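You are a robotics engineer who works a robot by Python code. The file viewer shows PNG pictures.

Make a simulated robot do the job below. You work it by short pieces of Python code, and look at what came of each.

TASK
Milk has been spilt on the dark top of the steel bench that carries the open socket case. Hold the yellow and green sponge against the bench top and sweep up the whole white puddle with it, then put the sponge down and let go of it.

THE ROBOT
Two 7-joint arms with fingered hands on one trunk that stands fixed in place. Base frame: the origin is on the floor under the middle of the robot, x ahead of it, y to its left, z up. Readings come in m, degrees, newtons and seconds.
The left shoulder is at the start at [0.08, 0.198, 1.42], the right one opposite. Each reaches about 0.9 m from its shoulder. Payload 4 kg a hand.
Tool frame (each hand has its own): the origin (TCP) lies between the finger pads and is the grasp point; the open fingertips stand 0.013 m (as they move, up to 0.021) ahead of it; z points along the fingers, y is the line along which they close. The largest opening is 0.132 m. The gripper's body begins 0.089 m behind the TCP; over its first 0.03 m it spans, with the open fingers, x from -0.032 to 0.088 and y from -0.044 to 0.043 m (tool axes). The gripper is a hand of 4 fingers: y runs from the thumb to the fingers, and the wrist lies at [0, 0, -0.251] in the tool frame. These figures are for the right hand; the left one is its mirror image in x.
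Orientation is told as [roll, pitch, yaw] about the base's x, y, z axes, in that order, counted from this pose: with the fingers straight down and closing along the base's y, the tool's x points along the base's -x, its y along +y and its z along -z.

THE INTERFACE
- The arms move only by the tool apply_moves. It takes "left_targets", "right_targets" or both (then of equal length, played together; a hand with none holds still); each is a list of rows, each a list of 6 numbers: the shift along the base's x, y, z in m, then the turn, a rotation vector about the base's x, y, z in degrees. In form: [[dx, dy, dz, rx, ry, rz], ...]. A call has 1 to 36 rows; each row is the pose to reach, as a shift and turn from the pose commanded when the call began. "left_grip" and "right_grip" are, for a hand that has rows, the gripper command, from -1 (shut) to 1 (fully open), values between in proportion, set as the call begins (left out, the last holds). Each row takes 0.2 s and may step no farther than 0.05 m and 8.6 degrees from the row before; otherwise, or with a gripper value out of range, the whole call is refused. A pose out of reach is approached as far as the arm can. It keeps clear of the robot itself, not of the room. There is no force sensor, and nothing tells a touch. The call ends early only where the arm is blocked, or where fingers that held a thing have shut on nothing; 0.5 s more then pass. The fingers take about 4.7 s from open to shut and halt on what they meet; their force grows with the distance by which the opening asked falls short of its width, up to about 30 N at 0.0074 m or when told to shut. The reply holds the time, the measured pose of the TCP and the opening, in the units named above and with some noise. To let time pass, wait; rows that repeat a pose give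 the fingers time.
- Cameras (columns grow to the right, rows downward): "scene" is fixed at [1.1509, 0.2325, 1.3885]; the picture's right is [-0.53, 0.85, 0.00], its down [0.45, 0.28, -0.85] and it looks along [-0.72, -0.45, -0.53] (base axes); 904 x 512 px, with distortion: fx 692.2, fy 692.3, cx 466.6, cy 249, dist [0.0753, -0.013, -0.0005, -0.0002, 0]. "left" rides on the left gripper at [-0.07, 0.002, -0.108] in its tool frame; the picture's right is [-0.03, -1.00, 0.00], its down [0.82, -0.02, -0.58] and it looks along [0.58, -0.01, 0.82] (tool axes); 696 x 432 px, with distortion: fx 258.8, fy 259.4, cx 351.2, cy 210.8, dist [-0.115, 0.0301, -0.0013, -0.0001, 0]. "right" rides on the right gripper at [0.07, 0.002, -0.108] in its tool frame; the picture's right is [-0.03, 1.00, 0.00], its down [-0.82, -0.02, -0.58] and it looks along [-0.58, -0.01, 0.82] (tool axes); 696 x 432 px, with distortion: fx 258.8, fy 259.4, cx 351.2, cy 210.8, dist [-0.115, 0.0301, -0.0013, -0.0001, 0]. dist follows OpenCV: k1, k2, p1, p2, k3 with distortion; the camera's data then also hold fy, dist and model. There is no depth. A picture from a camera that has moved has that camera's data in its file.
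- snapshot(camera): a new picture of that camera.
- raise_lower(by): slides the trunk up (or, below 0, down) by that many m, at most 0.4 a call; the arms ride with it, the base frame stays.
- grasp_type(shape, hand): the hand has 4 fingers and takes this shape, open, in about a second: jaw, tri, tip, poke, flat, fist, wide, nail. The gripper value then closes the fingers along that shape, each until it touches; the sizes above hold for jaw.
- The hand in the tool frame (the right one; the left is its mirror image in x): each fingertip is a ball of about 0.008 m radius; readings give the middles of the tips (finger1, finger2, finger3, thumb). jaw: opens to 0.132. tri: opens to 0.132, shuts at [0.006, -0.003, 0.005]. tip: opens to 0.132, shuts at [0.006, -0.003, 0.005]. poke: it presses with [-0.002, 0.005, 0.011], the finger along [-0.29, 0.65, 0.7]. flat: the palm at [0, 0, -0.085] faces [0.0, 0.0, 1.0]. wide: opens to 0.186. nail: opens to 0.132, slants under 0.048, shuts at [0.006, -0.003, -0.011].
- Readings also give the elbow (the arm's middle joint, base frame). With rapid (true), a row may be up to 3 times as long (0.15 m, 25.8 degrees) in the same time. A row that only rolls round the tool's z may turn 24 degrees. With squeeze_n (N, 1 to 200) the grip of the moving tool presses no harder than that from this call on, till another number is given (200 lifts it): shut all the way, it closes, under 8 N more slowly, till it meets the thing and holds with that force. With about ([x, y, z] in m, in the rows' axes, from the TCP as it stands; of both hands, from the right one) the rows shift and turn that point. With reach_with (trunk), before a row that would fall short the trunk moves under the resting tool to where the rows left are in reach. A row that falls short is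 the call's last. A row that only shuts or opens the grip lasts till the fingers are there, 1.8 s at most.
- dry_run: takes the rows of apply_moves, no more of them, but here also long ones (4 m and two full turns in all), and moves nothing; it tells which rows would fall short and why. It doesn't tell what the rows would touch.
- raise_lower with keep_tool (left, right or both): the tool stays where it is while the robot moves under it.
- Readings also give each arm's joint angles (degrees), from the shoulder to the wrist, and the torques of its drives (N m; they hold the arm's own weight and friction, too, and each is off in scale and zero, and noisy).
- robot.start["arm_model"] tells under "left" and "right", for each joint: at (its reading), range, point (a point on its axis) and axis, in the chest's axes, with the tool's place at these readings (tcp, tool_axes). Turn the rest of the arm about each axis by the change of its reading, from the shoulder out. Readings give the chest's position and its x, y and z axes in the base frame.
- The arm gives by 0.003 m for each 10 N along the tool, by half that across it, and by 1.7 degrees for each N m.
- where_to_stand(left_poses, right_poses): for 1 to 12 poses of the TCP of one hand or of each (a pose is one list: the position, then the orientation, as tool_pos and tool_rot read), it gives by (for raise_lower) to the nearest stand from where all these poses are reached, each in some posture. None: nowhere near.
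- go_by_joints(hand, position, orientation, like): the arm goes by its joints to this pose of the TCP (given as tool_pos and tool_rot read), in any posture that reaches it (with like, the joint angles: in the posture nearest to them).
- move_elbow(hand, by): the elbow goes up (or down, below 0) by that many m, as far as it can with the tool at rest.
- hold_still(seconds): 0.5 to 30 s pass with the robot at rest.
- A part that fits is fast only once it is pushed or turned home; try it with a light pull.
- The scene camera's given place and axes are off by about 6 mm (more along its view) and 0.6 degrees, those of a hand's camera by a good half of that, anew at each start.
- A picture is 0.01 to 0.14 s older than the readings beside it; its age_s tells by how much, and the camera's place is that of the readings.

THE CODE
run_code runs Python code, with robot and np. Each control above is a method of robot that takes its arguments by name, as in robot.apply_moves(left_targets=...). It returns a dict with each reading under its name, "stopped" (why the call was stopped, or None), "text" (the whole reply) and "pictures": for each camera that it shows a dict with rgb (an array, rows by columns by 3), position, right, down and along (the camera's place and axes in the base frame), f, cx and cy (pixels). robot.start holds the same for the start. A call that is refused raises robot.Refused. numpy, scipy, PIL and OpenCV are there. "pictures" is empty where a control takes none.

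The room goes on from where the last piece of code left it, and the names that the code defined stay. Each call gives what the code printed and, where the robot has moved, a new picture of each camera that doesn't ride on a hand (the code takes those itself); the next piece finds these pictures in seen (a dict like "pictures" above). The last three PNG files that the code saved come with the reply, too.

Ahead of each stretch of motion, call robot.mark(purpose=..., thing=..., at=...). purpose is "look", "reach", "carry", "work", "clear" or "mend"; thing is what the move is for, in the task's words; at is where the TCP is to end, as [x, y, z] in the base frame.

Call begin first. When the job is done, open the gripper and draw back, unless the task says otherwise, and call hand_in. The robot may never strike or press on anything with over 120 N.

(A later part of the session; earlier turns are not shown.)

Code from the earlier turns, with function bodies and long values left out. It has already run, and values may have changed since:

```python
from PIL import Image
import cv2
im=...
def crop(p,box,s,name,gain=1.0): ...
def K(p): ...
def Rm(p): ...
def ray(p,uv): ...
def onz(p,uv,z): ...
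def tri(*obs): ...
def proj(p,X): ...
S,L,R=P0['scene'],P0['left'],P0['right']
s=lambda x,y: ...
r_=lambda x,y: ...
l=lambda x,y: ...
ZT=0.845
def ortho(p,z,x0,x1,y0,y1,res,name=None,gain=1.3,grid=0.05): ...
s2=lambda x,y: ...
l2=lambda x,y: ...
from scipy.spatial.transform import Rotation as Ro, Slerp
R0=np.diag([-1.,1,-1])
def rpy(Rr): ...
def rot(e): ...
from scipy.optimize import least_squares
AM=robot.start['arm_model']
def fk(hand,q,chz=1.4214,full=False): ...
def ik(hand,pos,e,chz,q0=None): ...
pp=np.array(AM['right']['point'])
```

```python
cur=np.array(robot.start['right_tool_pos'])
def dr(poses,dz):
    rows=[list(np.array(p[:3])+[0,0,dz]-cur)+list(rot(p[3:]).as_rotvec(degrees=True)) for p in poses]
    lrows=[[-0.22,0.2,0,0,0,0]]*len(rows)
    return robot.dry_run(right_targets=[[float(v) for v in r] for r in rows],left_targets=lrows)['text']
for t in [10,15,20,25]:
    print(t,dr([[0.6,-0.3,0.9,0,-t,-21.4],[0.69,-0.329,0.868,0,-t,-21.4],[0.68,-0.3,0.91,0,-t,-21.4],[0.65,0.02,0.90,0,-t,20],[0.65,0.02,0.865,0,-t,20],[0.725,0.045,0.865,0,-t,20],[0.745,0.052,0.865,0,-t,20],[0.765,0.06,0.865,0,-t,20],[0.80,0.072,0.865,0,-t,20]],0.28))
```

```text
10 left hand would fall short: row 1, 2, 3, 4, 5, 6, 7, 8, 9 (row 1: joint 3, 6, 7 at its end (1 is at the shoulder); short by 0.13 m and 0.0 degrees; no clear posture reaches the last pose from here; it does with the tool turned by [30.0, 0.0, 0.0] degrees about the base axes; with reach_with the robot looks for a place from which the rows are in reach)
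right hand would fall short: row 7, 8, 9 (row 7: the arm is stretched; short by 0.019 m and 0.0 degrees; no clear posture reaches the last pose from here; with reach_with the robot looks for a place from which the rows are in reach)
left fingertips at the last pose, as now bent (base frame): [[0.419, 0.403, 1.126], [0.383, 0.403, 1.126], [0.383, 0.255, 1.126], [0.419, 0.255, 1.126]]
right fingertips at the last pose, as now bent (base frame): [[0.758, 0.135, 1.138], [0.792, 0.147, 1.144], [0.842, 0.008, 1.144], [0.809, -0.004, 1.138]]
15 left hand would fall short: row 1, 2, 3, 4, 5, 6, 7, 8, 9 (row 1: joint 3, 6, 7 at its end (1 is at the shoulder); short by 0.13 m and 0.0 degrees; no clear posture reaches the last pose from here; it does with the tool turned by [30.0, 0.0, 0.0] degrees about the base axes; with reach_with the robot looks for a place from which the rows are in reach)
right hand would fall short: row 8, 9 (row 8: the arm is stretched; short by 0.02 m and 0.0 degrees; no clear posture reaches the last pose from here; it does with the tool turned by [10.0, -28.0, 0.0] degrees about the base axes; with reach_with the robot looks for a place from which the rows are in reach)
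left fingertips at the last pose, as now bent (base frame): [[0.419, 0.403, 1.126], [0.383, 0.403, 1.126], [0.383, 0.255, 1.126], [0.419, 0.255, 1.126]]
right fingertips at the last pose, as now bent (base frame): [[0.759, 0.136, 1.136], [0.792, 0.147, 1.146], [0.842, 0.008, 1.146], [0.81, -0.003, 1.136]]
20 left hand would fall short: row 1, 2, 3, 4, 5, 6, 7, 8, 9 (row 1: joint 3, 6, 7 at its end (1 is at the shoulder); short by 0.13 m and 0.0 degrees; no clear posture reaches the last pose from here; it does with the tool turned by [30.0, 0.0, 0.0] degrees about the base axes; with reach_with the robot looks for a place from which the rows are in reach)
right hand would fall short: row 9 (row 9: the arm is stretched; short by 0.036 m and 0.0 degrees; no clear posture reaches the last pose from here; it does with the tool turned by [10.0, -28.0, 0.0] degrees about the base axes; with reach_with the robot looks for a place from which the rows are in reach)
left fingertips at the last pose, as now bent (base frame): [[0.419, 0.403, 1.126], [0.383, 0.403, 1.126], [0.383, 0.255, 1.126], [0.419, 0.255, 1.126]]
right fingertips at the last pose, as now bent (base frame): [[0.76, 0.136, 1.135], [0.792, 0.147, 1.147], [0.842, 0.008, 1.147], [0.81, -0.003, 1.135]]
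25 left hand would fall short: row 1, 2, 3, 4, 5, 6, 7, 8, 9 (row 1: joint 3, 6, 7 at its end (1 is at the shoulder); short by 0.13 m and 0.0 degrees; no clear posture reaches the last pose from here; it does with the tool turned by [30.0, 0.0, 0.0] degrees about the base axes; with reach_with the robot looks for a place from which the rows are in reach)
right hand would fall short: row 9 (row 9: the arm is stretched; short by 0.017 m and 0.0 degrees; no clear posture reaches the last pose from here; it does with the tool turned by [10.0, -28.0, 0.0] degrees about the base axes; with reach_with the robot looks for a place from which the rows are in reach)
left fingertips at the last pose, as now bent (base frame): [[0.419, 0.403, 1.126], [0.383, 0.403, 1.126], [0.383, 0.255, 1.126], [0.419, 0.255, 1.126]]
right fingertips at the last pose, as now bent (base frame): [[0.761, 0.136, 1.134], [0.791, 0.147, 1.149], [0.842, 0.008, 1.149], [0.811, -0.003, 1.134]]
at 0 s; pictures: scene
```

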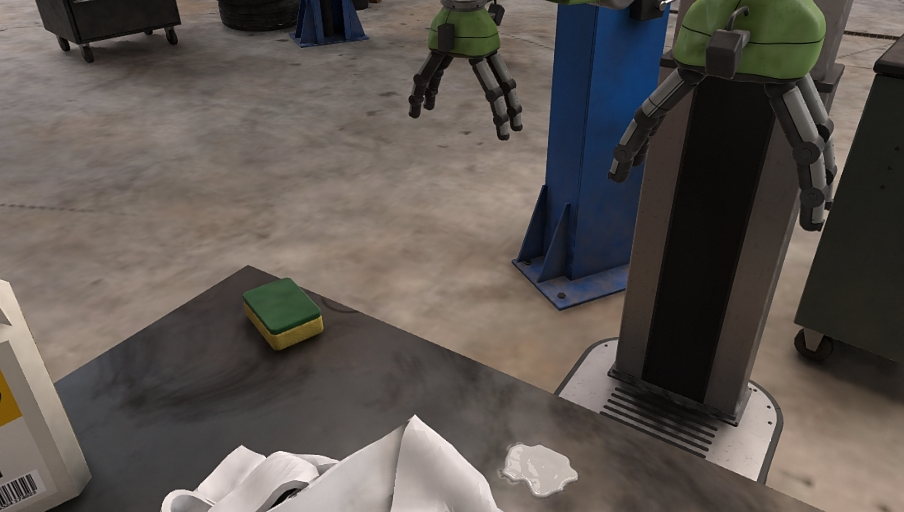

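```python
CMD={'right':(np.array(robot.start['right_tool_pos']),rot([0,0,0])),'left':(np.array(robot.start['left_tool_pos']),rot([0,0,0]))}
def ease(n,a=0.25):
    t=np.linspace(0,1,400);v=np.minimum(1,np.minimum(t,1-t)/a+0.12);s=np.cumsum(v);s=(s-s[0])/(s[-1]-s[0])
    return np.interp(np.arange(1,n+1)/n,t,s)
def line(hand,pos,e,n,start=None):
    p0,r0=start or CMD[hand];r1=e if isinstance(e,Ro) else rot(e);sl=Slerp([0,1],Ro.concatenate([r0,r1]))
    return [(p0+(np.array(pos)-p0)*s,sl(min(1,s))) for s in ease(n)]
def rows(hand,path):
    p0,r0=CMD[hand]
    return [[float(v) for v in np.r_[p-p0,(r*r0.inv()).as_rotvec(degrees=True)]] for p,r in path]
def show(r,h='right'):
    print('t',r['clock'],'stopped',r['stopped'],'pos',r[h+'_tool_pos'],'rot',r[h+'_tool_rot'],'gap',r[h+'_finger_gap']);print(' q',r[h+'_joint angles'],'tau',r[h+'_joint torques'],'chest',r['chest position']);print(' tips',r[h+'_fingertips'])
def go(right=None,left=None,dry=False,**kw):
    a={}
    if right: a['right_targets']=rows('right',right)
    if left: a['left_targets']=rows('left',left)
    if dry: print(robot.dry_run(**a)['text']);return
    r=robot.apply_moves(**a,**kw)
    if right: CMD['right']=right[-1]
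    if left: CMD['left']=left[-1]
    show(r)
    if r['stopped']: print(r['text'])
    return r
TILT=17
EG=[0,-TILT,68.6]
hov=np.array([0.672,-0.36,1.01])
for z in [0.98,1.01,1.05,1.1]:
  for chz in [1.42,1.32,1.2]:
    q,a,b=ik('right',np.r_[hov[:2],z],EG,chz);print(z,chz,q.round(0),round(a,4),round(b,1))
pr=line('right',hov,EG,12);pl=line('left',[0.525,0.485,1.13],[0,0,40],12)
go(pr,pl,dry=True)
```

```text
0.98 1.42 [ 22.  65. -12.  33. 164. 105. -35.] 0.0 0.0
0.98 1.32 [ 22.  52.  18.  31. 153. 126. -42.] 0.0 0.0
0.98 1.2 [ 22.  59.  26.  28. 139. 147. -53.] 0.0 0.0
1.01 1.42 [ 22.  55.   8.  28. 161. 111. -37.] 0.0 0.0
1.01 1.32 [ 22.  53.  21.  31. 149. 132. -45.] 0.0 0.0
1.01 1.2 [ 22.  62.  27.  26. 136. 151. -55.] 0.0 0.0
1.05 1.42 [ 22.  53.  15.  30. 156. 120. -40.] 0.0 0.0
1.05 1.32 [ 22.  55.  23.  30. 145. 139. -48.] 0.0 0.0
1.05 1.2 [ 22.  68.  27.  22. 133. 155. -58.] 0.0 0.0
1.1 1.42 [ 22.  53.  20.  31. 150. 130. -44.] 0.0 0.0
1.1 1.32 [ 22.  59.  26.  28. 139. 147. -53.] 0.0 0.0
1.1 1.2 [ 22.  78.  23.  17. 130. 158. -61.] 0.0 0.0
every row is in reach
left fingertips at the last pose, as now bent (base frame): [[0.49, 0.554, 1.126], [0.462, 0.531, 1.126], [0.557, 0.418, 1.126], [0.585, 0.441, 1.126]]
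right fingertips at the last pose, as now bent (base frame): [[0.597, -0.348, 1.001], [0.609, -0.316, 1.011], [0.747, -0.37, 1.011], [0.735, -0.402, 1.001]]
at 0 s; pictures: scene
```

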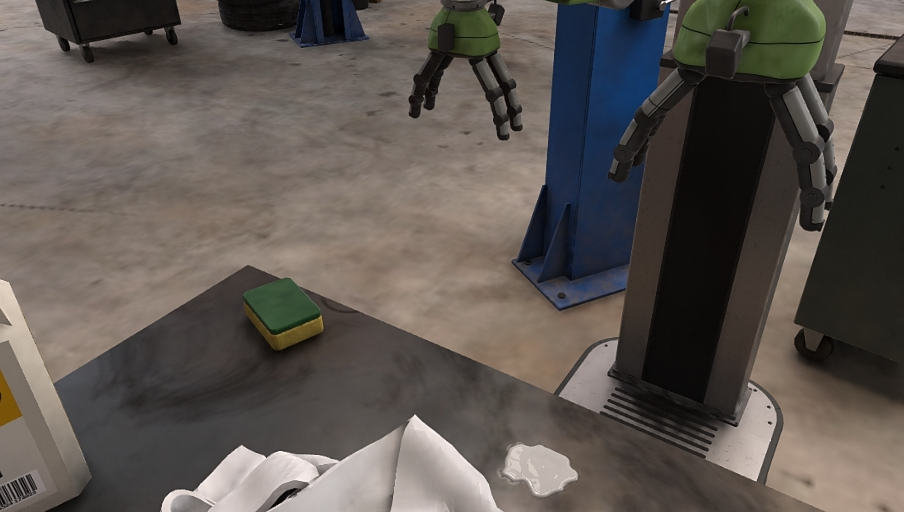

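```python
hov=np.array([0.683,-0.347,1.16])
pr=line('right',hov,EG,14);pl=line('left',[0.515,0.49,1.14],[0,0,41],14)
go(pr,pl,dry=True)
t=robot.dry_run(right_targets=rows('right',pr),left_targets=rows('left',pl))['text']
if t.startswith('every row'):
    robot.mark(purpose='reach',thing='yellow and green sponge',at=[0.69,-0.329,0.87])
    r=go(pr,pl,right_grip=0.5);show(r,'left')
    P1={c:robot.snapshot(camera=c)['pictures'][c] for c in ['left','right']}
    crop(P1['right'],(0,0,696,432),2,'a.png',1.2);crop(P1['left'],(0,0,696,432),2,'b.png',1.2)
```

```text
every row is in reach
left fingertips at the last pose, as now bent (base frame): [[0.479, 0.559, 1.136], [0.451, 0.535, 1.136], [0.549, 0.423, 1.136], [0.576, 0.447, 1.136]]
right fingertips at the last pose, as now bent (base frame): [[0.608, -0.335, 1.151], [0.62, -0.303, 1.161], [0.758, -0.357, 1.161], [0.746, -0.389, 1.151]]
t 4.0 stopped None pos [0.6841, -0.3476, 1.1615] rot [0.1, -17.0, 68.3] gap 0.0967
 q [21.0, 55.5, 30.3, 20.5, 148.6, 133.2, -43.8] tau [0.2, 21.21, 13.13, 7.45, 0.39, -0.02, 0.09] chest [0.004, 0.0004, 1.4237]
 tips [[0.0181, 0.0583, 0.005], [-0.0177, 0.0572, 0.005], [-0.017, -0.0584, 0.0051], [0.0178, -0.0568, 0.005]]
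t 4.0 stopped None pos [0.514, 0.4904, 1.1396] rot [0.2, -0.1, 40.9] gap 0.1319
 q [34.1, 21.5, 63.1, 32.5, 109.8, 159.4, -153.4] tau [1.03, 15.06, 14.34, 5.47, 0.07, -0.02, -0.08] chest [0.004, 0.0004, 1.4237]
 tips [[-0.0181, 0.0745, 0.0052], [0.0184, 0.0739, 0.0054], [0.0181, -0.0738, 0.0047], [-0.017, -0.074, 0.0057]]
at 4 s; pictures: scene, a.png, b.png
```

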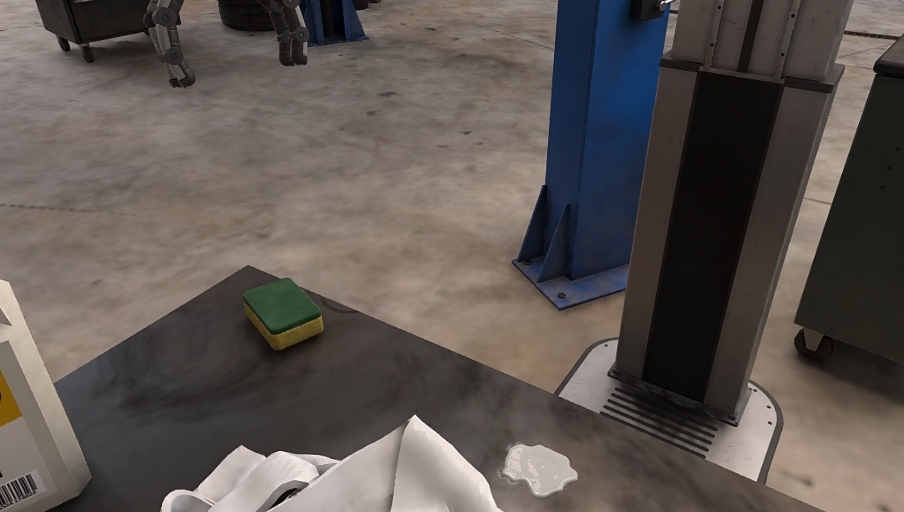

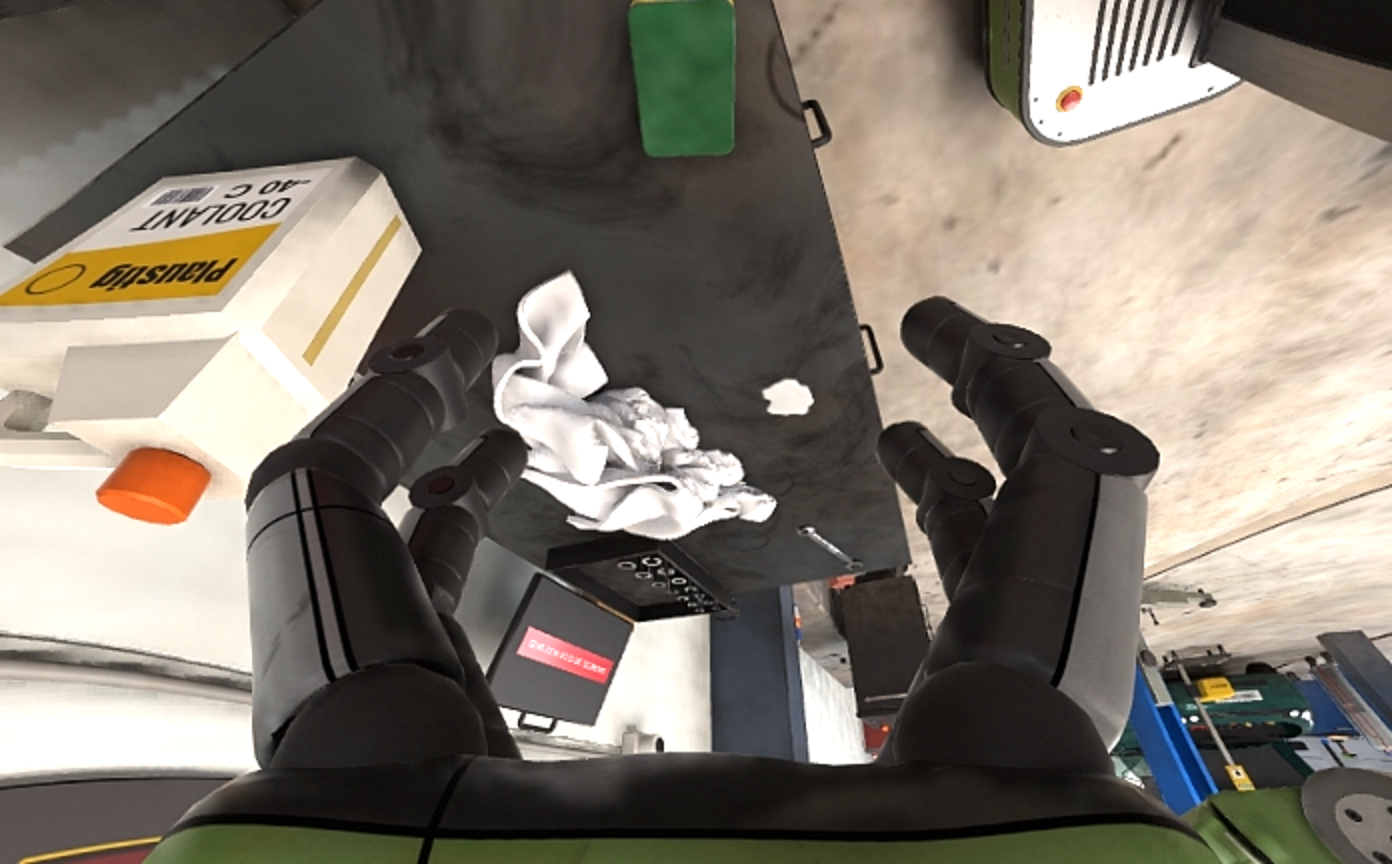

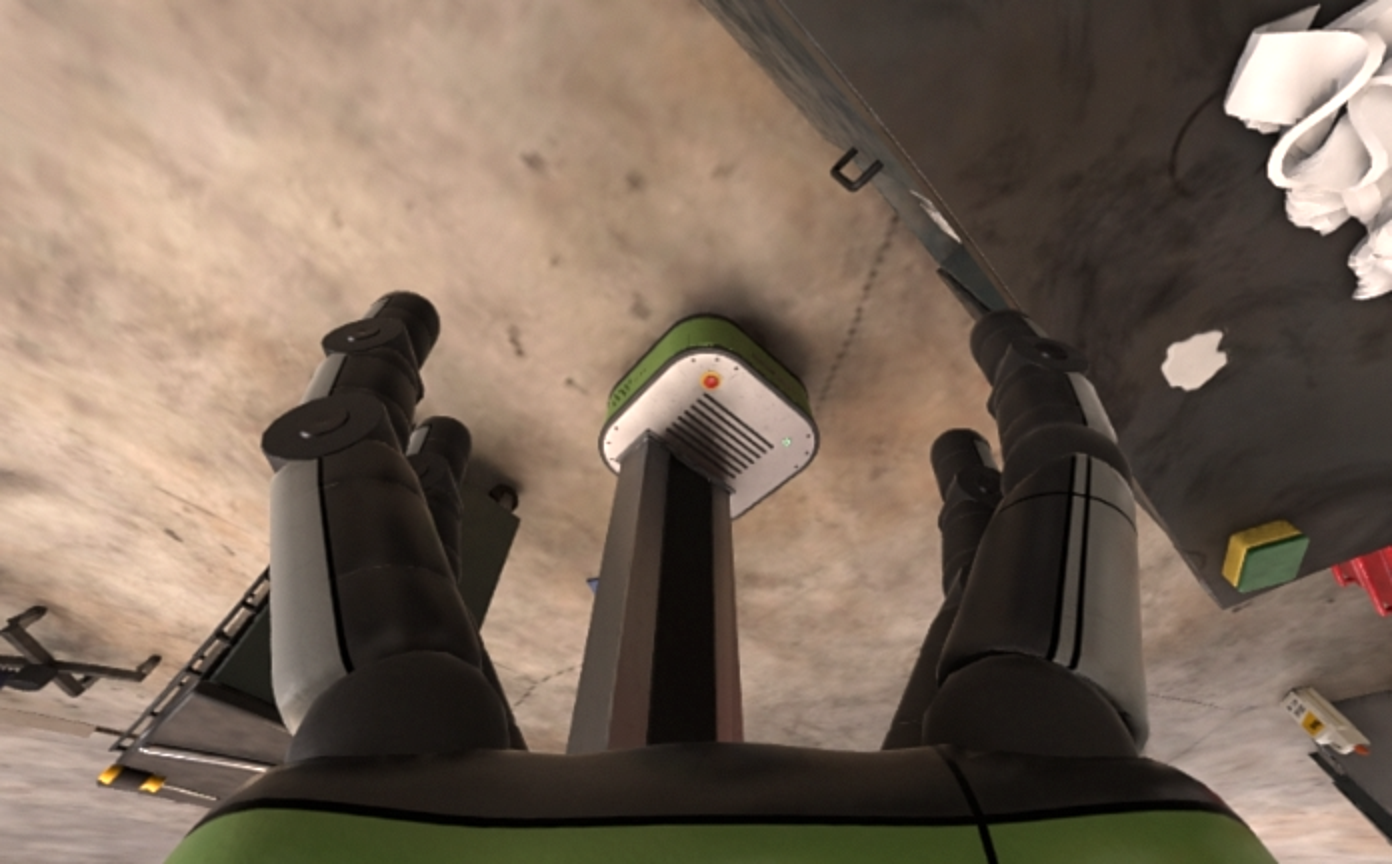

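```python
r=robot.raise_lower(by=-0.22);show(r);show(r,'left')
for h in CMD: CMD[h]=(CMD[h][0]+[0,0,-0.22],CMD[h][1])
P2={c:robot.snapshot(camera=c)['pictures'][c] for c in ['left','right','scene']}
crop(P2['right'],(0,0,696,432),2,'a.png',1.1);crop(P2['left'],(0,0,696,432),2,'b.png',1.2)
ortho(P1['right'],ZT,0.58,1.0,-0.5,0.4,0.0007,'c.png',1.0);
```

```text
t 7.2 stopped None pos [0.6807, -0.3486, 0.9403] rot [0.2, -17.0, 68.3] gap 0.0967
 q [21.0, 55.5, 29.0, 21.9, 148.3, 133.7, -44.0] tau [-0.32, 22.12, 13.46, 7.49, 0.39, 0.05, 0.11] chest [0.0041, 0.0007, 1.2063]
 tips [[0.0181, 0.0583, 0.005], [-0.0177, 0.0572, 0.005], [-0.017, -0.0584, 0.0051], [0.0178, -0.0568, 0.005]]
t 7.2 stopped None pos [0.5131, 0.4921, 0.9207] rot [0.2, -0.1, 40.9] gap 0.1319
 q [34.2, 21.6, 61.6, 34.1, 108.9, 160.4, -154.3] tau [0.9, 16.35, 14.7, 5.42, 0.02, -0.01, -0.08] chest [0.0041, 0.0007, 1.2063]
 tips [[-0.0181, 0.0745, 0.0052], [0.0184, 0.0739, 0.0054], [0.0181, -0.0738, 0.0047], [-0.017, -0.074, 0.0057]]
at 7 s; pictures: scene, a.png, b.png, c.png
```

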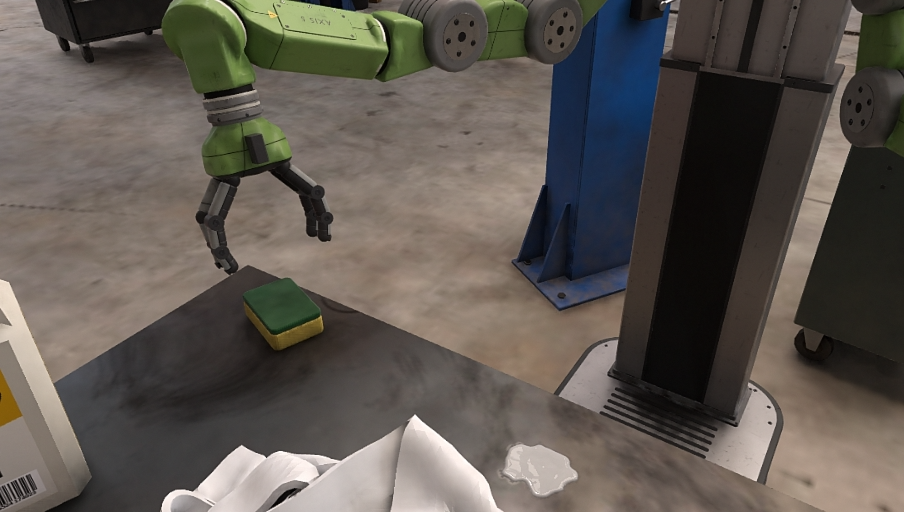

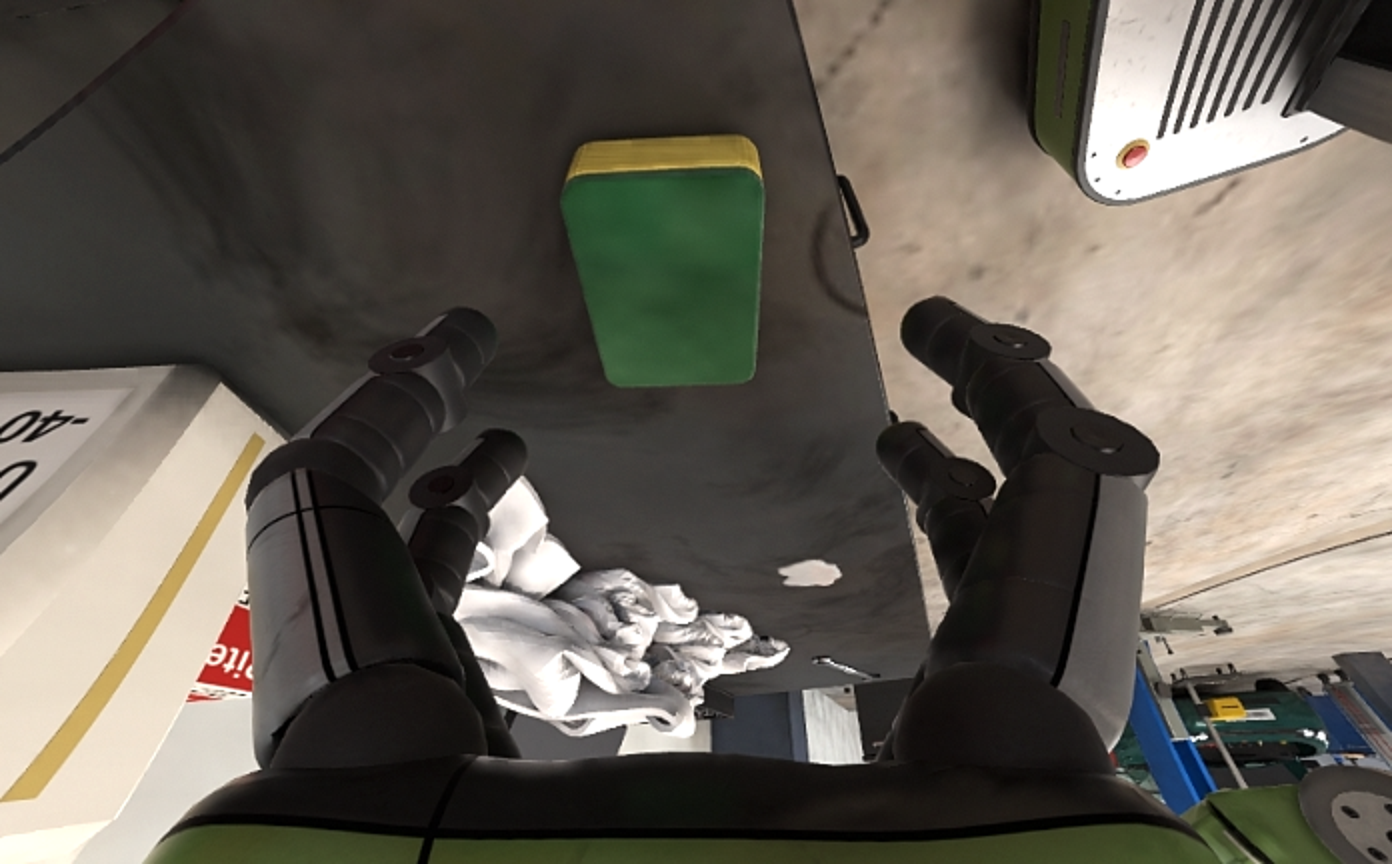

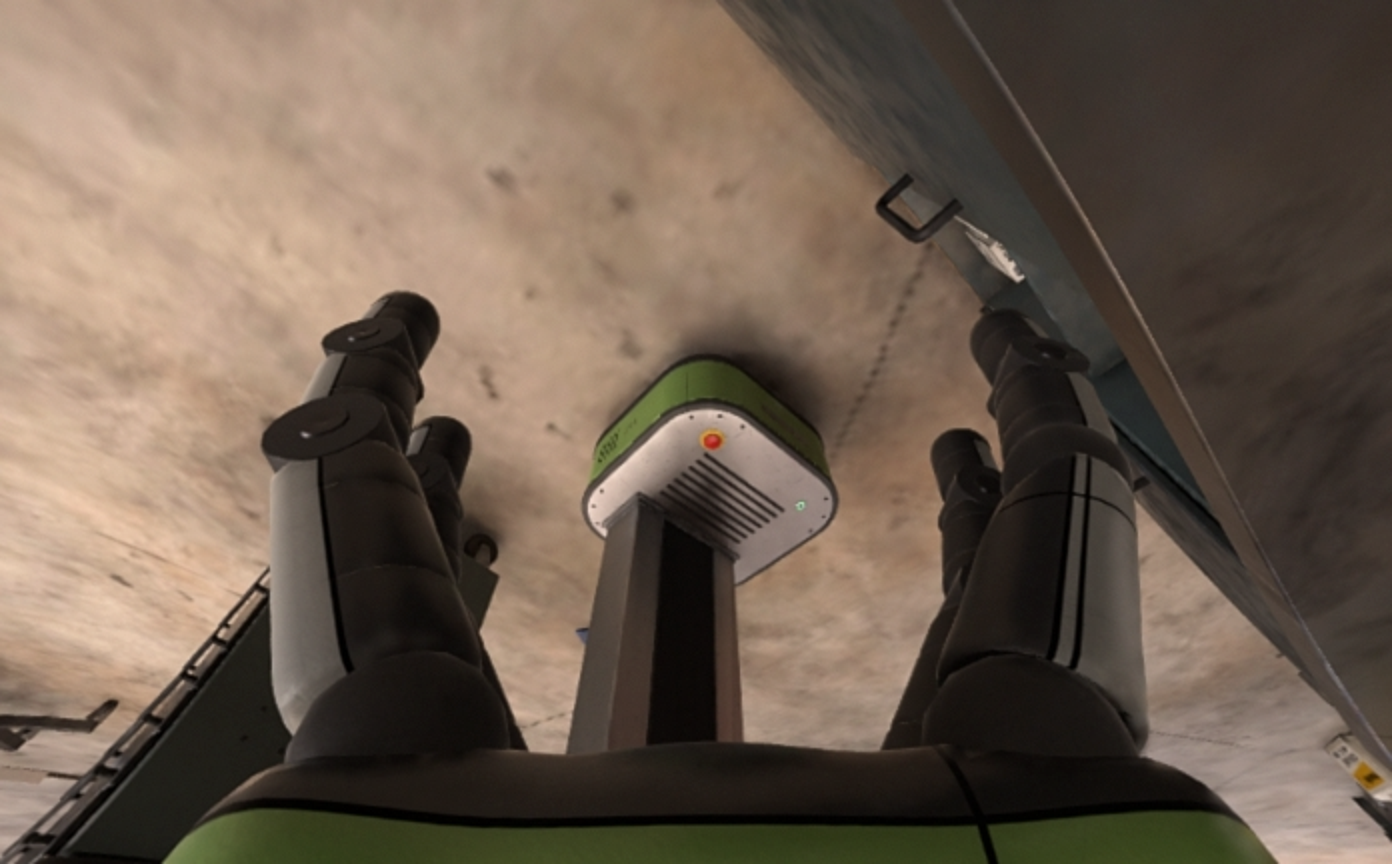

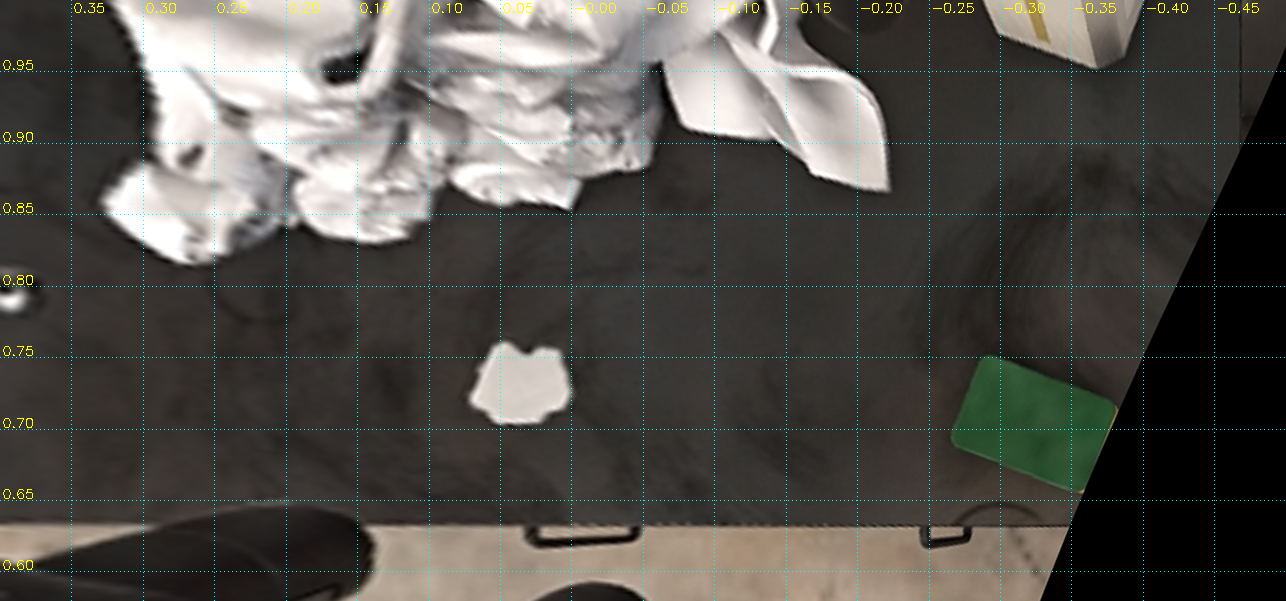

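```python
def spmask(p):
    hsv=cv2.cvtColor(p['rgb'],cv2.COLOR_RGB2HSV)
    c=proj(p,[0.692,-0.329,0.87])[0].astype(int)
    m=((hsv[...,1]>85)&(hsv[...,0]>15)&(hsv[...,0]<90)&(hsv[...,2]>22)).astype(np.uint8)
    m=cv2.morphologyEx(m,cv2.MORPH_CLOSE,np.ones((3,3)));m=cv2.morphologyEx(m,cv2.MORPH_OPEN,np.ones((3,3)))
    n,lab=cv2.connectedComponents(m);c=np.clip(c,0,[m.shape[1]-5,m.shape[0]-5])
    m=(lab==lab[c[1],c[0]]).astype(np.uint8)
    ct=max(cv2.findContours(m,cv2.RETR_EXTERNAL,cv2.CHAIN_APPROX_NONE)[0],key=len)[:,0].astype(float)
    cen=ct.mean(0);d=ct-cen;ct2=ct+0.45*d/np.linalg.norm(d,axis=1)[:,None]
    ok=(ct[:,0]>1)&(ct[:,1]>1)&(ct[:,0]<m.shape[1]-2)
    return ct2[ok][::2]
views=[('scene',S),('right',R),('left',L),('right',P1['right']),('left',P1['left']),('right',P2['right'])]
cts=[spmask(p) for _,p in views]
def adj(p,d):
    q=dict(p);M=Ro.from_rotvec(d[3:]).as_matrix()@Rm(p);q['right'],q['down'],q['along']=M;q['position']=p['position']+Rm(p).T@d[:3];return q
def boxpts(b):
    cx,cy,z0,yaw,Ln,W,H,rr=b;pts=[]
    for sx,sy,a0 in [(1,1,0),(-1,1,90),(-1,-1,180),(1,-1,270)]:
        for a in np.radians(a0+np.array([0,30,60,90])):
            for z,ins in [(0,0.001),(0.002,0),(H-0.008,0),(H-0.001,0.0005),(H,0.0015)]:
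                pts.append([sx*(Ln/2-rr)+(rr-ins)*np.cos(a),sy*(W/2-rr)+(rr-ins)*np.sin(a),z])
    return Ro.from_euler('z',yaw).apply(pts)+[cx,cy,z0]
from scipy.spatial import ConvexHull
ix={'scene':0,'right':1,'left':2}
# puddle centroid as a tie point on the bench plane
def pud(p):
    g=p['rgb'].mean(2);c=proj(p,[0.728,0.042,0.847])[0].round().astype(int)
    bg=np.percentile(g[max(0,c[1]-45):c[1]+45,c[0]-45:c[0]+45],30)
    n,lab=cv2.connectedComponents((g>(g[c[1],c[0]]+bg)/2).astype(np.uint8));v,u=np.nonzero(lab==lab[c[1],c[0]]);return np.array([u.mean(),v.mean()])
pv=[(k,p,pud(p)) for k,p in [views[0],views[3],views[4],views[5]]]
def res(x):
    out=[];B=boxpts(x[:8]);D=x[8:26].reshape(3,6)
    for (k,p),ct in zip(views,cts):
        uv=proj(adj(p,D[ix[k]]),B);eq=ConvexHull(uv).equations
        out.append((ct@eq[:,:2].T+eq[:,2]).max(1)/0.8*np.sqrt(10/len(ct)))
    for k,p,uv in pv: out.append((proj(adj(p,D[ix[k]]),[x[26],x[27],x[2]+0.001])[0]-uv)/0.8)
    out.append((D/np.array([[.005,.005,.008]+[.008]*3,[.0025]*3+[.005]*3,[.0025]*3+[.005]*3])).ravel())
    return np.concatenate(out)
x0=np.r_[0.692,-0.329,0.846,np.radians(68.6),0.093,0.063,0.031,0.007,np.zeros(18),0.728,0.042]
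sol=least_squares(res,x0,x_scale=0.005,loss='soft_l1');print(sol.x[:8],np.degrees(sol.x[3]),sol.x[26:],sol.cost);print(sol.x[8:26].reshape(3,6));print(np.sqrt(np.diag(np.linalg.inv(sol.jac.T@sol.jac)))[:8])
D=sol.x[8:26].reshape(3,6);tiles=[]
for (k,p),ct in zip(views,cts):
    uv=proj(adj(p,D[ix[k]]),boxpts(sol.x[:8]));c=uv.mean(0).astype(int)-75
    im=np.array(Image.fromarray(p['rgb']).crop((c[0],c[1],c[0]+150,c[1]+150)).resize((450,450),Image.BICUBIC))
    h=uv[ConvexHull(uv).vertices];cv2.polylines(im,[((h-c+.5)*3).astype(np.int32)],True,(255,0,0),1)
    for q in ct: cv2.circle(im,tuple(int(v) for v in (q-c+.5)*3),1,(0,255,255),-1)
    tiles.append(im)
Image.fromarray(np.vstack([np.hstack(tiles[:3]),np.hstack(tiles[3:])])).save('a.png')
T=rot(r['right_tool_rot']).as_matrix()@R0;tips=np.array(r['right_fingertips'])@T.T+r['right_tool_pos']
im=cv2.resize(np.clip(P2['right']['rgb']*1.8,0,255).astype(np.uint8),None,fx=2,fy=2)
for pp_,col in [(P2['right'],(255,0,0)),(adj(P2['right'],D[1]),(0,255,0))]:
    for X,q in zip(tips,proj(pp_,tips)): cv2.circle(im,tuple(int(v) for v in (q+.5)*2),int(2*259*0.008/np.linalg.norm(X-pp_['position'])),col,1)
Image.fromarray(im).save('b.png')
```

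```text
[ 0.7881 -0.3257  0.8417  1.1899  0.0827  0.135   0.1519 -0.123 ] 68.17362369627608 [0.6678 0.003 ] 47747.76762078803
[[-0.2156 -0.0212 -0.0641 -0.0393  0.2269 -0.0681]
 [ 0.0749  0.0047  0.0065 -0.0335 -0.0262 -0.0304]
 [-0.0015 -0.0186  0.0552  0.0314 -0.0482  0.102 ]]
[0.0433 0.0254 0.031  0.1005 0.0406 0.0522 0.0383 0.0282]
Traceback (most recent call last):
  File "code11", line 44, in <module>
    im=np.array(Image.fromarray(p['rgb']).crop((c[0],c[1],c[0]+150,c[1]+150)).resize((450,450),Image.BICUBIC))
                ~~~~~~~~~~~~~~~~~~~~~~~~~~~~~~^^^^^^^^^^^^^^^^^^^^^^^^^^^^^^^
OverflowError: signed integer is greater than maximum
at 7 s; pictures: none, as the robot has not moved
```

```python
for (k,p),ct in zip(views,cts):
    uv=proj(p,boxpts(x0[:8]));print(k,len(ct),ct.min(0),ct.max(0),uv.min(0),uv.max(0))
for k,p,uv in pv: print(k,uv,proj(p,[0.728,0.042,0.847]))
```

```text
scene 720 [1.5668 1.5697] [901.3762 511.45  ] [241.4635 278.7941] [319.9294 350.357 ]
right 392 [1.6202 1.5545] [692.3797 431.3839] [293.5456 287.0351] [353.975  330.5795]
left 100 [628.5644   6.5949] [693.2629  93.4323] [633.2309   2.5712] [779.9768  93.654 ]
right 97 [313.6125   1.6382] [367.2718  77.4313] [321.0634  -5.5822] [373.0255  77.1509]
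left 371 [  1.6177 403.2879] [693.3807 431.3737] [612.0907 260.49  ] [655.5736 296.6176]
right 197 [280.5862  65.55  ] [382.3506 191.4498] [294.0194  67.6449] [395.2801 193.6995]
scene [538.9797 467.9805] [[532.5865 468.4465]]
right [393.7672 198.6358] [[395.7694 200.9254]]
left [596.5509 179.966 ] [[599.6178 180.5669]]
right [404.951  286.4281] [[407.7776 289.6026]]
at 7 s; pictures: none, as the robot has not moved
```

```python
def spmask(p,X=(0.692,-0.329,0.87),rad=90):
    a=cv2.GaussianBlur(p['rgb'],(0,0),0.5).astype(float);Rr,G,B=a[...,0],a[...,1],a[...,2]
    c=proj(p,np.array(X))[0].astype(int)
    m=(((G>Rr*1.15+2)&(G>B*1.1))|((G>B*1.45+3)&(Rr>B*1.5))).astype(np.uint8)
    roi=np.zeros_like(m);cv2.circle(roi,(int(c[0]),int(c[1])),rad,1,-1);m*=roi
    m=cv2.morphologyEx(m,cv2.MORPH_CLOSE,np.ones((3,3)));m=cv2.morphologyEx(m,cv2.MORPH_OPEN,np.ones((3,3)))
    ct=max(cv2.findContours(m,cv2.RETR_EXTERNAL,cv2.CHAIN_APPROX_NONE)[0],key=cv2.contourArea)[:,0].astype(float)
    d=ct-ct.mean(0);ct2=ct+0.2*d/np.linalg.norm(d,axis=1)[:,None]
    ok=(ct[:,0]>1)&(ct[:,1]>1)&(ct[:,0]<m.shape[1]-2)
    return ct2[ok][::2]
cts=[spmask(p) for _,p in views]
sol=least_squares(res,x0,x_scale=0.005,loss='soft_l1');print(sol.x[:8],np.degrees(sol.x[3]),sol.x[26:],sol.cost);print(sol.x[8:26].reshape(3,6));print(np.sqrt(np.diag(np.linalg.inv(sol.jac.T@sol.jac)))[:8])
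D=sol.x[8:26].reshape(3,6);tiles=[]
for (k,p),ct in zip(views,cts):
    uv=proj(adj(p,D[ix[k]]),boxpts(sol.x[:8]));c=uv.mean(0).astype(int)-75
    im=np.array(Image.fromarray(p['rgb']).crop((c[0],c[1],c[0]+150,c[1]+150)).resize((450,450),Image.BICUBIC))
    h=uv[ConvexHull(uv).vertices];cv2.polylines(im,[((h-c+.5)*3).astype(np.int32)],True,(255,0,0),1)
    for q in ct: cv2.circle(im,tuple(int(v) for v in (q-c+.5)*3),1,(0,255,255),-1)
    tiles.append(im)
Image.fromarray(np.vstack([np.hstack(tiles[:3]),np.hstack(tiles[3:])])).save('a.png')
T=rot(r['right_tool_rot']).as_matrix()@R0;tips=np.array(r['right_fingertips'])@T.T+r['right_tool_pos']
im=cv2.resize(np.clip(P2['right']['rgb']*1.8,0,255).astype(np.uint8),None,fx=2,fy=2)
for pp_,col in [(P2['right'],(255,0,0)),(adj(P2['right'],D[1]),(0,255,0))]:
    for X,q in zip(tips,proj(pp_,tips)): cv2.circle(im,tuple(int(v) for v in (q+.5)*2),int(2*259*0.008/np.linalg.norm(X-pp_['position'])),col,1)
Image.fromarray(im).save('b.png')
im=cv2.resize(np.clip(P2['scene']['rgb'][150:360,170:370]*1.5,0,255).astype(np.uint8),None,fx=5,fy=5,interpolation=cv2.INTER_CUBIC)
for pp_,col in [(S,(255,0,0)),(adj(S,D[0]),(0,255,0))]:
    for X,q in zip(tips,proj(pp_,tips)): cv2.circle(im,tuple(int(v) for v in (q-[170,150]+.5)*5),int(5*692*0.008/np.linalg.norm(X-pp_['position'])),col,1)
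Image.fromarray(im).save('c.png')
```

```text
[ 0.6991 -0.3284  0.8424  1.2042  0.0962  0.0655  0.0306  0.0098] 68.9949145515522 [0.7311 0.0428] 19.792206415231316
[[-0.0035  0.0022  0.0035  0.0058  0.0046 -0.0001]
 [ 0.0026  0.0004 -0.0002  0.0041  0.0016 -0.0004]
 [-0.002  -0.002  -0.0021  0.0023 -0.0077  0.003 ]]
[0.0014 0.0018 0.0025 0.0073 0.001  0.0006 0.0009 0.0011]
at 7 s; pictures: a.png, b.png, c.png
```

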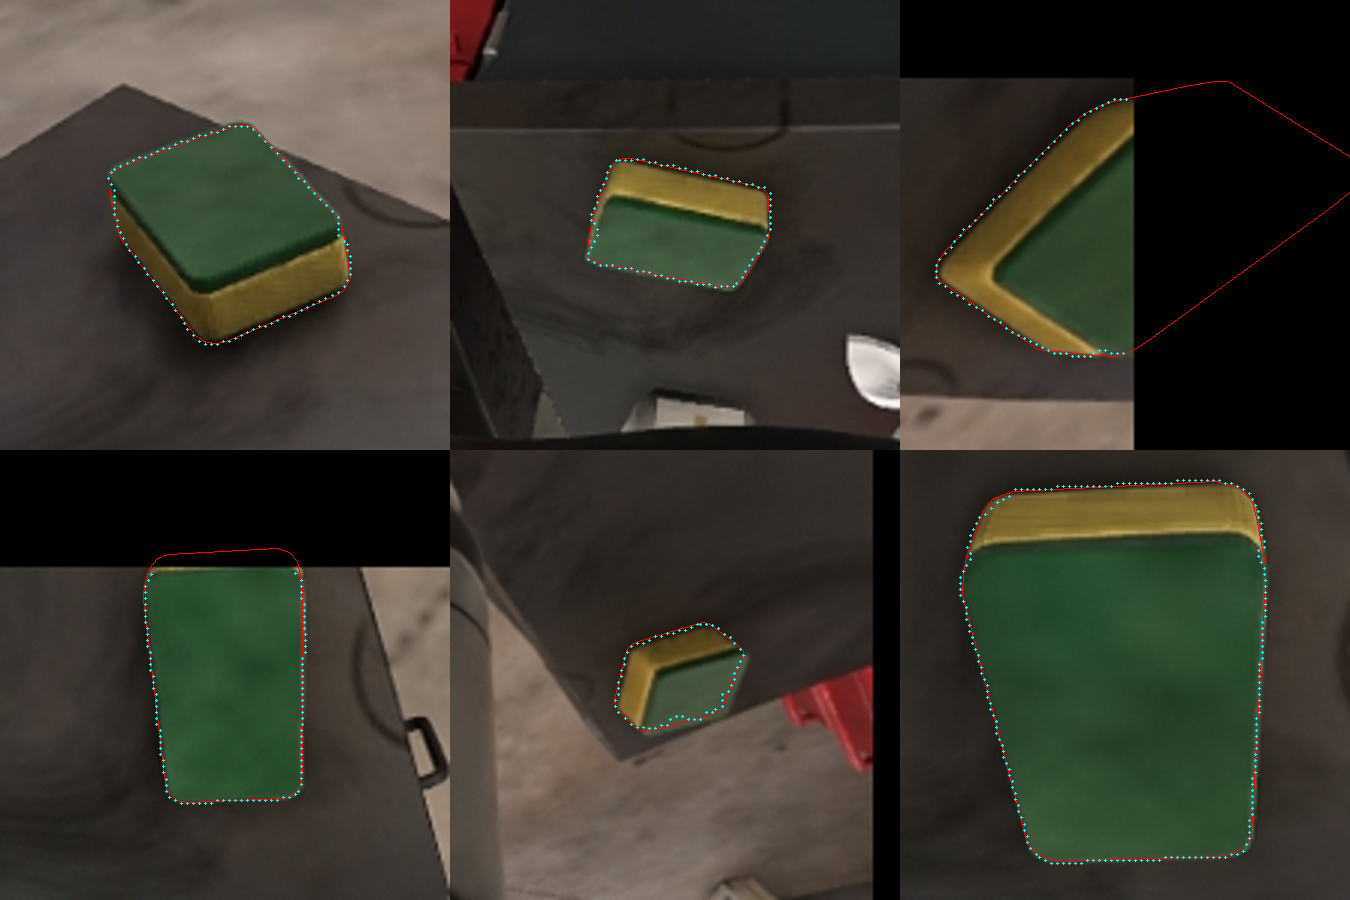

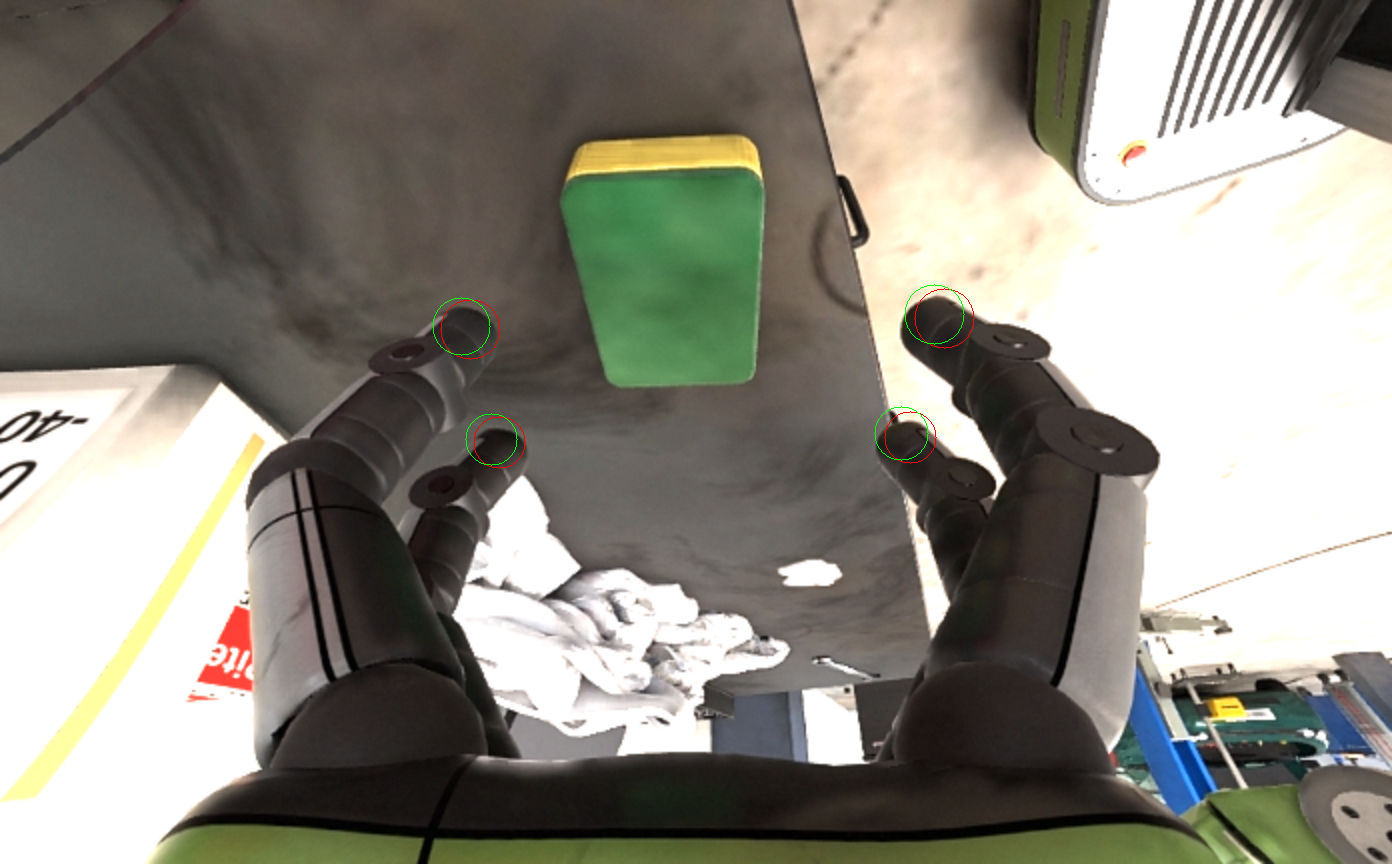

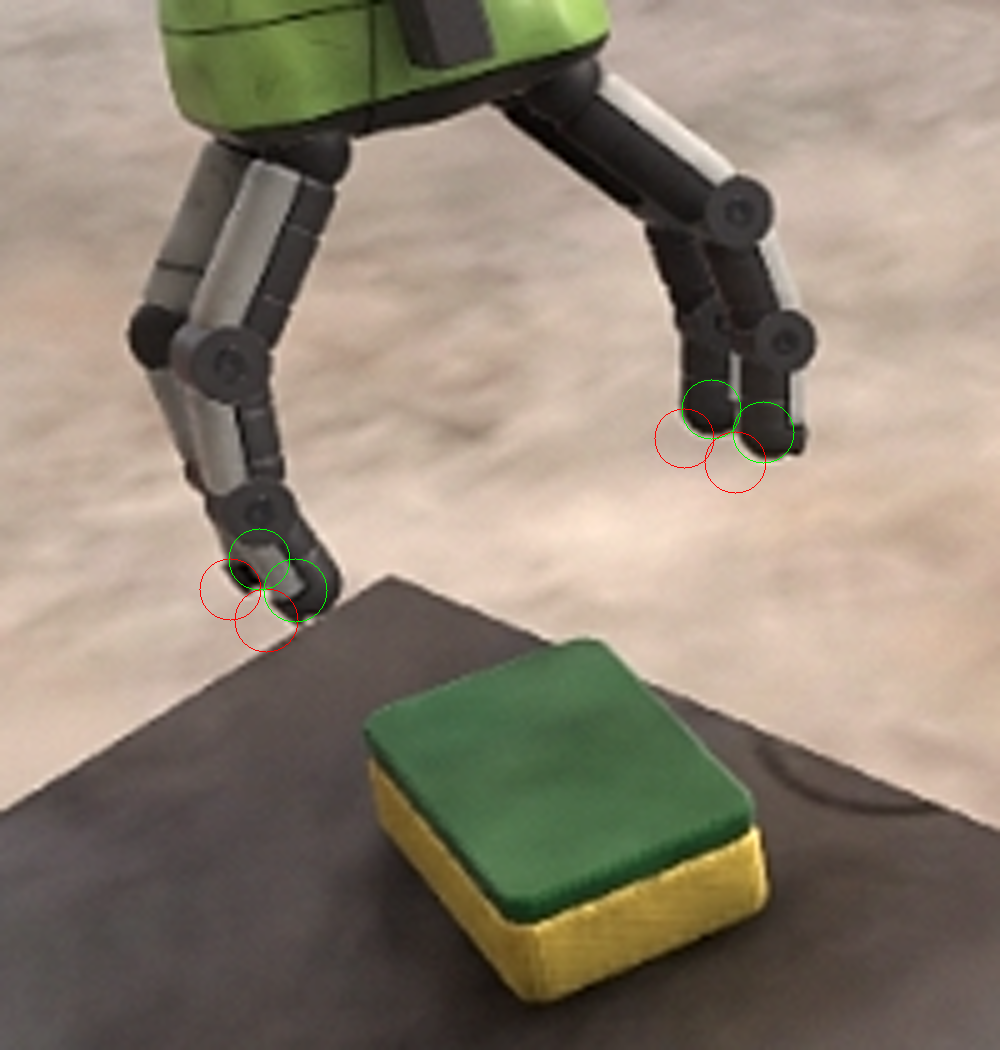

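```python
ZT=0.8424;BOX=sol.x[:8].copy()
EG=[0,-17,69.0];G=np.array([0.6995,-0.3285,0.8645])
pr=line('right',G,EG,6);go(pr,dry=True)
robot.mark(purpose='reach',thing='yellow and green sponge',at=list(G))
r=go(pr)
def look(tag,box=(200,200,380,370)):
    P={c:robot.snapshot(camera=c)['pictures'][c] for c in ['right','scene','left']}
    crop(P['right'],(0,0,696,432),2,'a.png',1.3);crop(P['scene'],box,5,'b.png',1.4);return P
P3=look('g')
```

```text
every row is in reach
right fingertips at the last pose, as now bent (base frame): [[0.639, -0.323, 0.856], [0.651, -0.291, 0.866], [0.759, -0.333, 0.866], [0.746, -0.364, 0.856]]
t 8.9 stopped None pos [0.6981, -0.3303, 0.8666] rot [0.2, -17.0, 68.8] gap 0.0967
 q [18.9, 58.2, 15.0, 24.2, 156.9, 118.8, -35.9] tau [-0.48, 21.8, 13.21, 7.73, 0.53, -0.08, 0.22] chest [0.0044, 0.0008, 1.2065]
 tips [[0.0181, 0.0583, 0.005], [-0.0177, 0.0572, 0.005], [-0.017, -0.0584, 0.0051], [0.0178, -0.0568, 0.005]]
at 9 s; pictures: scene, a.png, b.png
```

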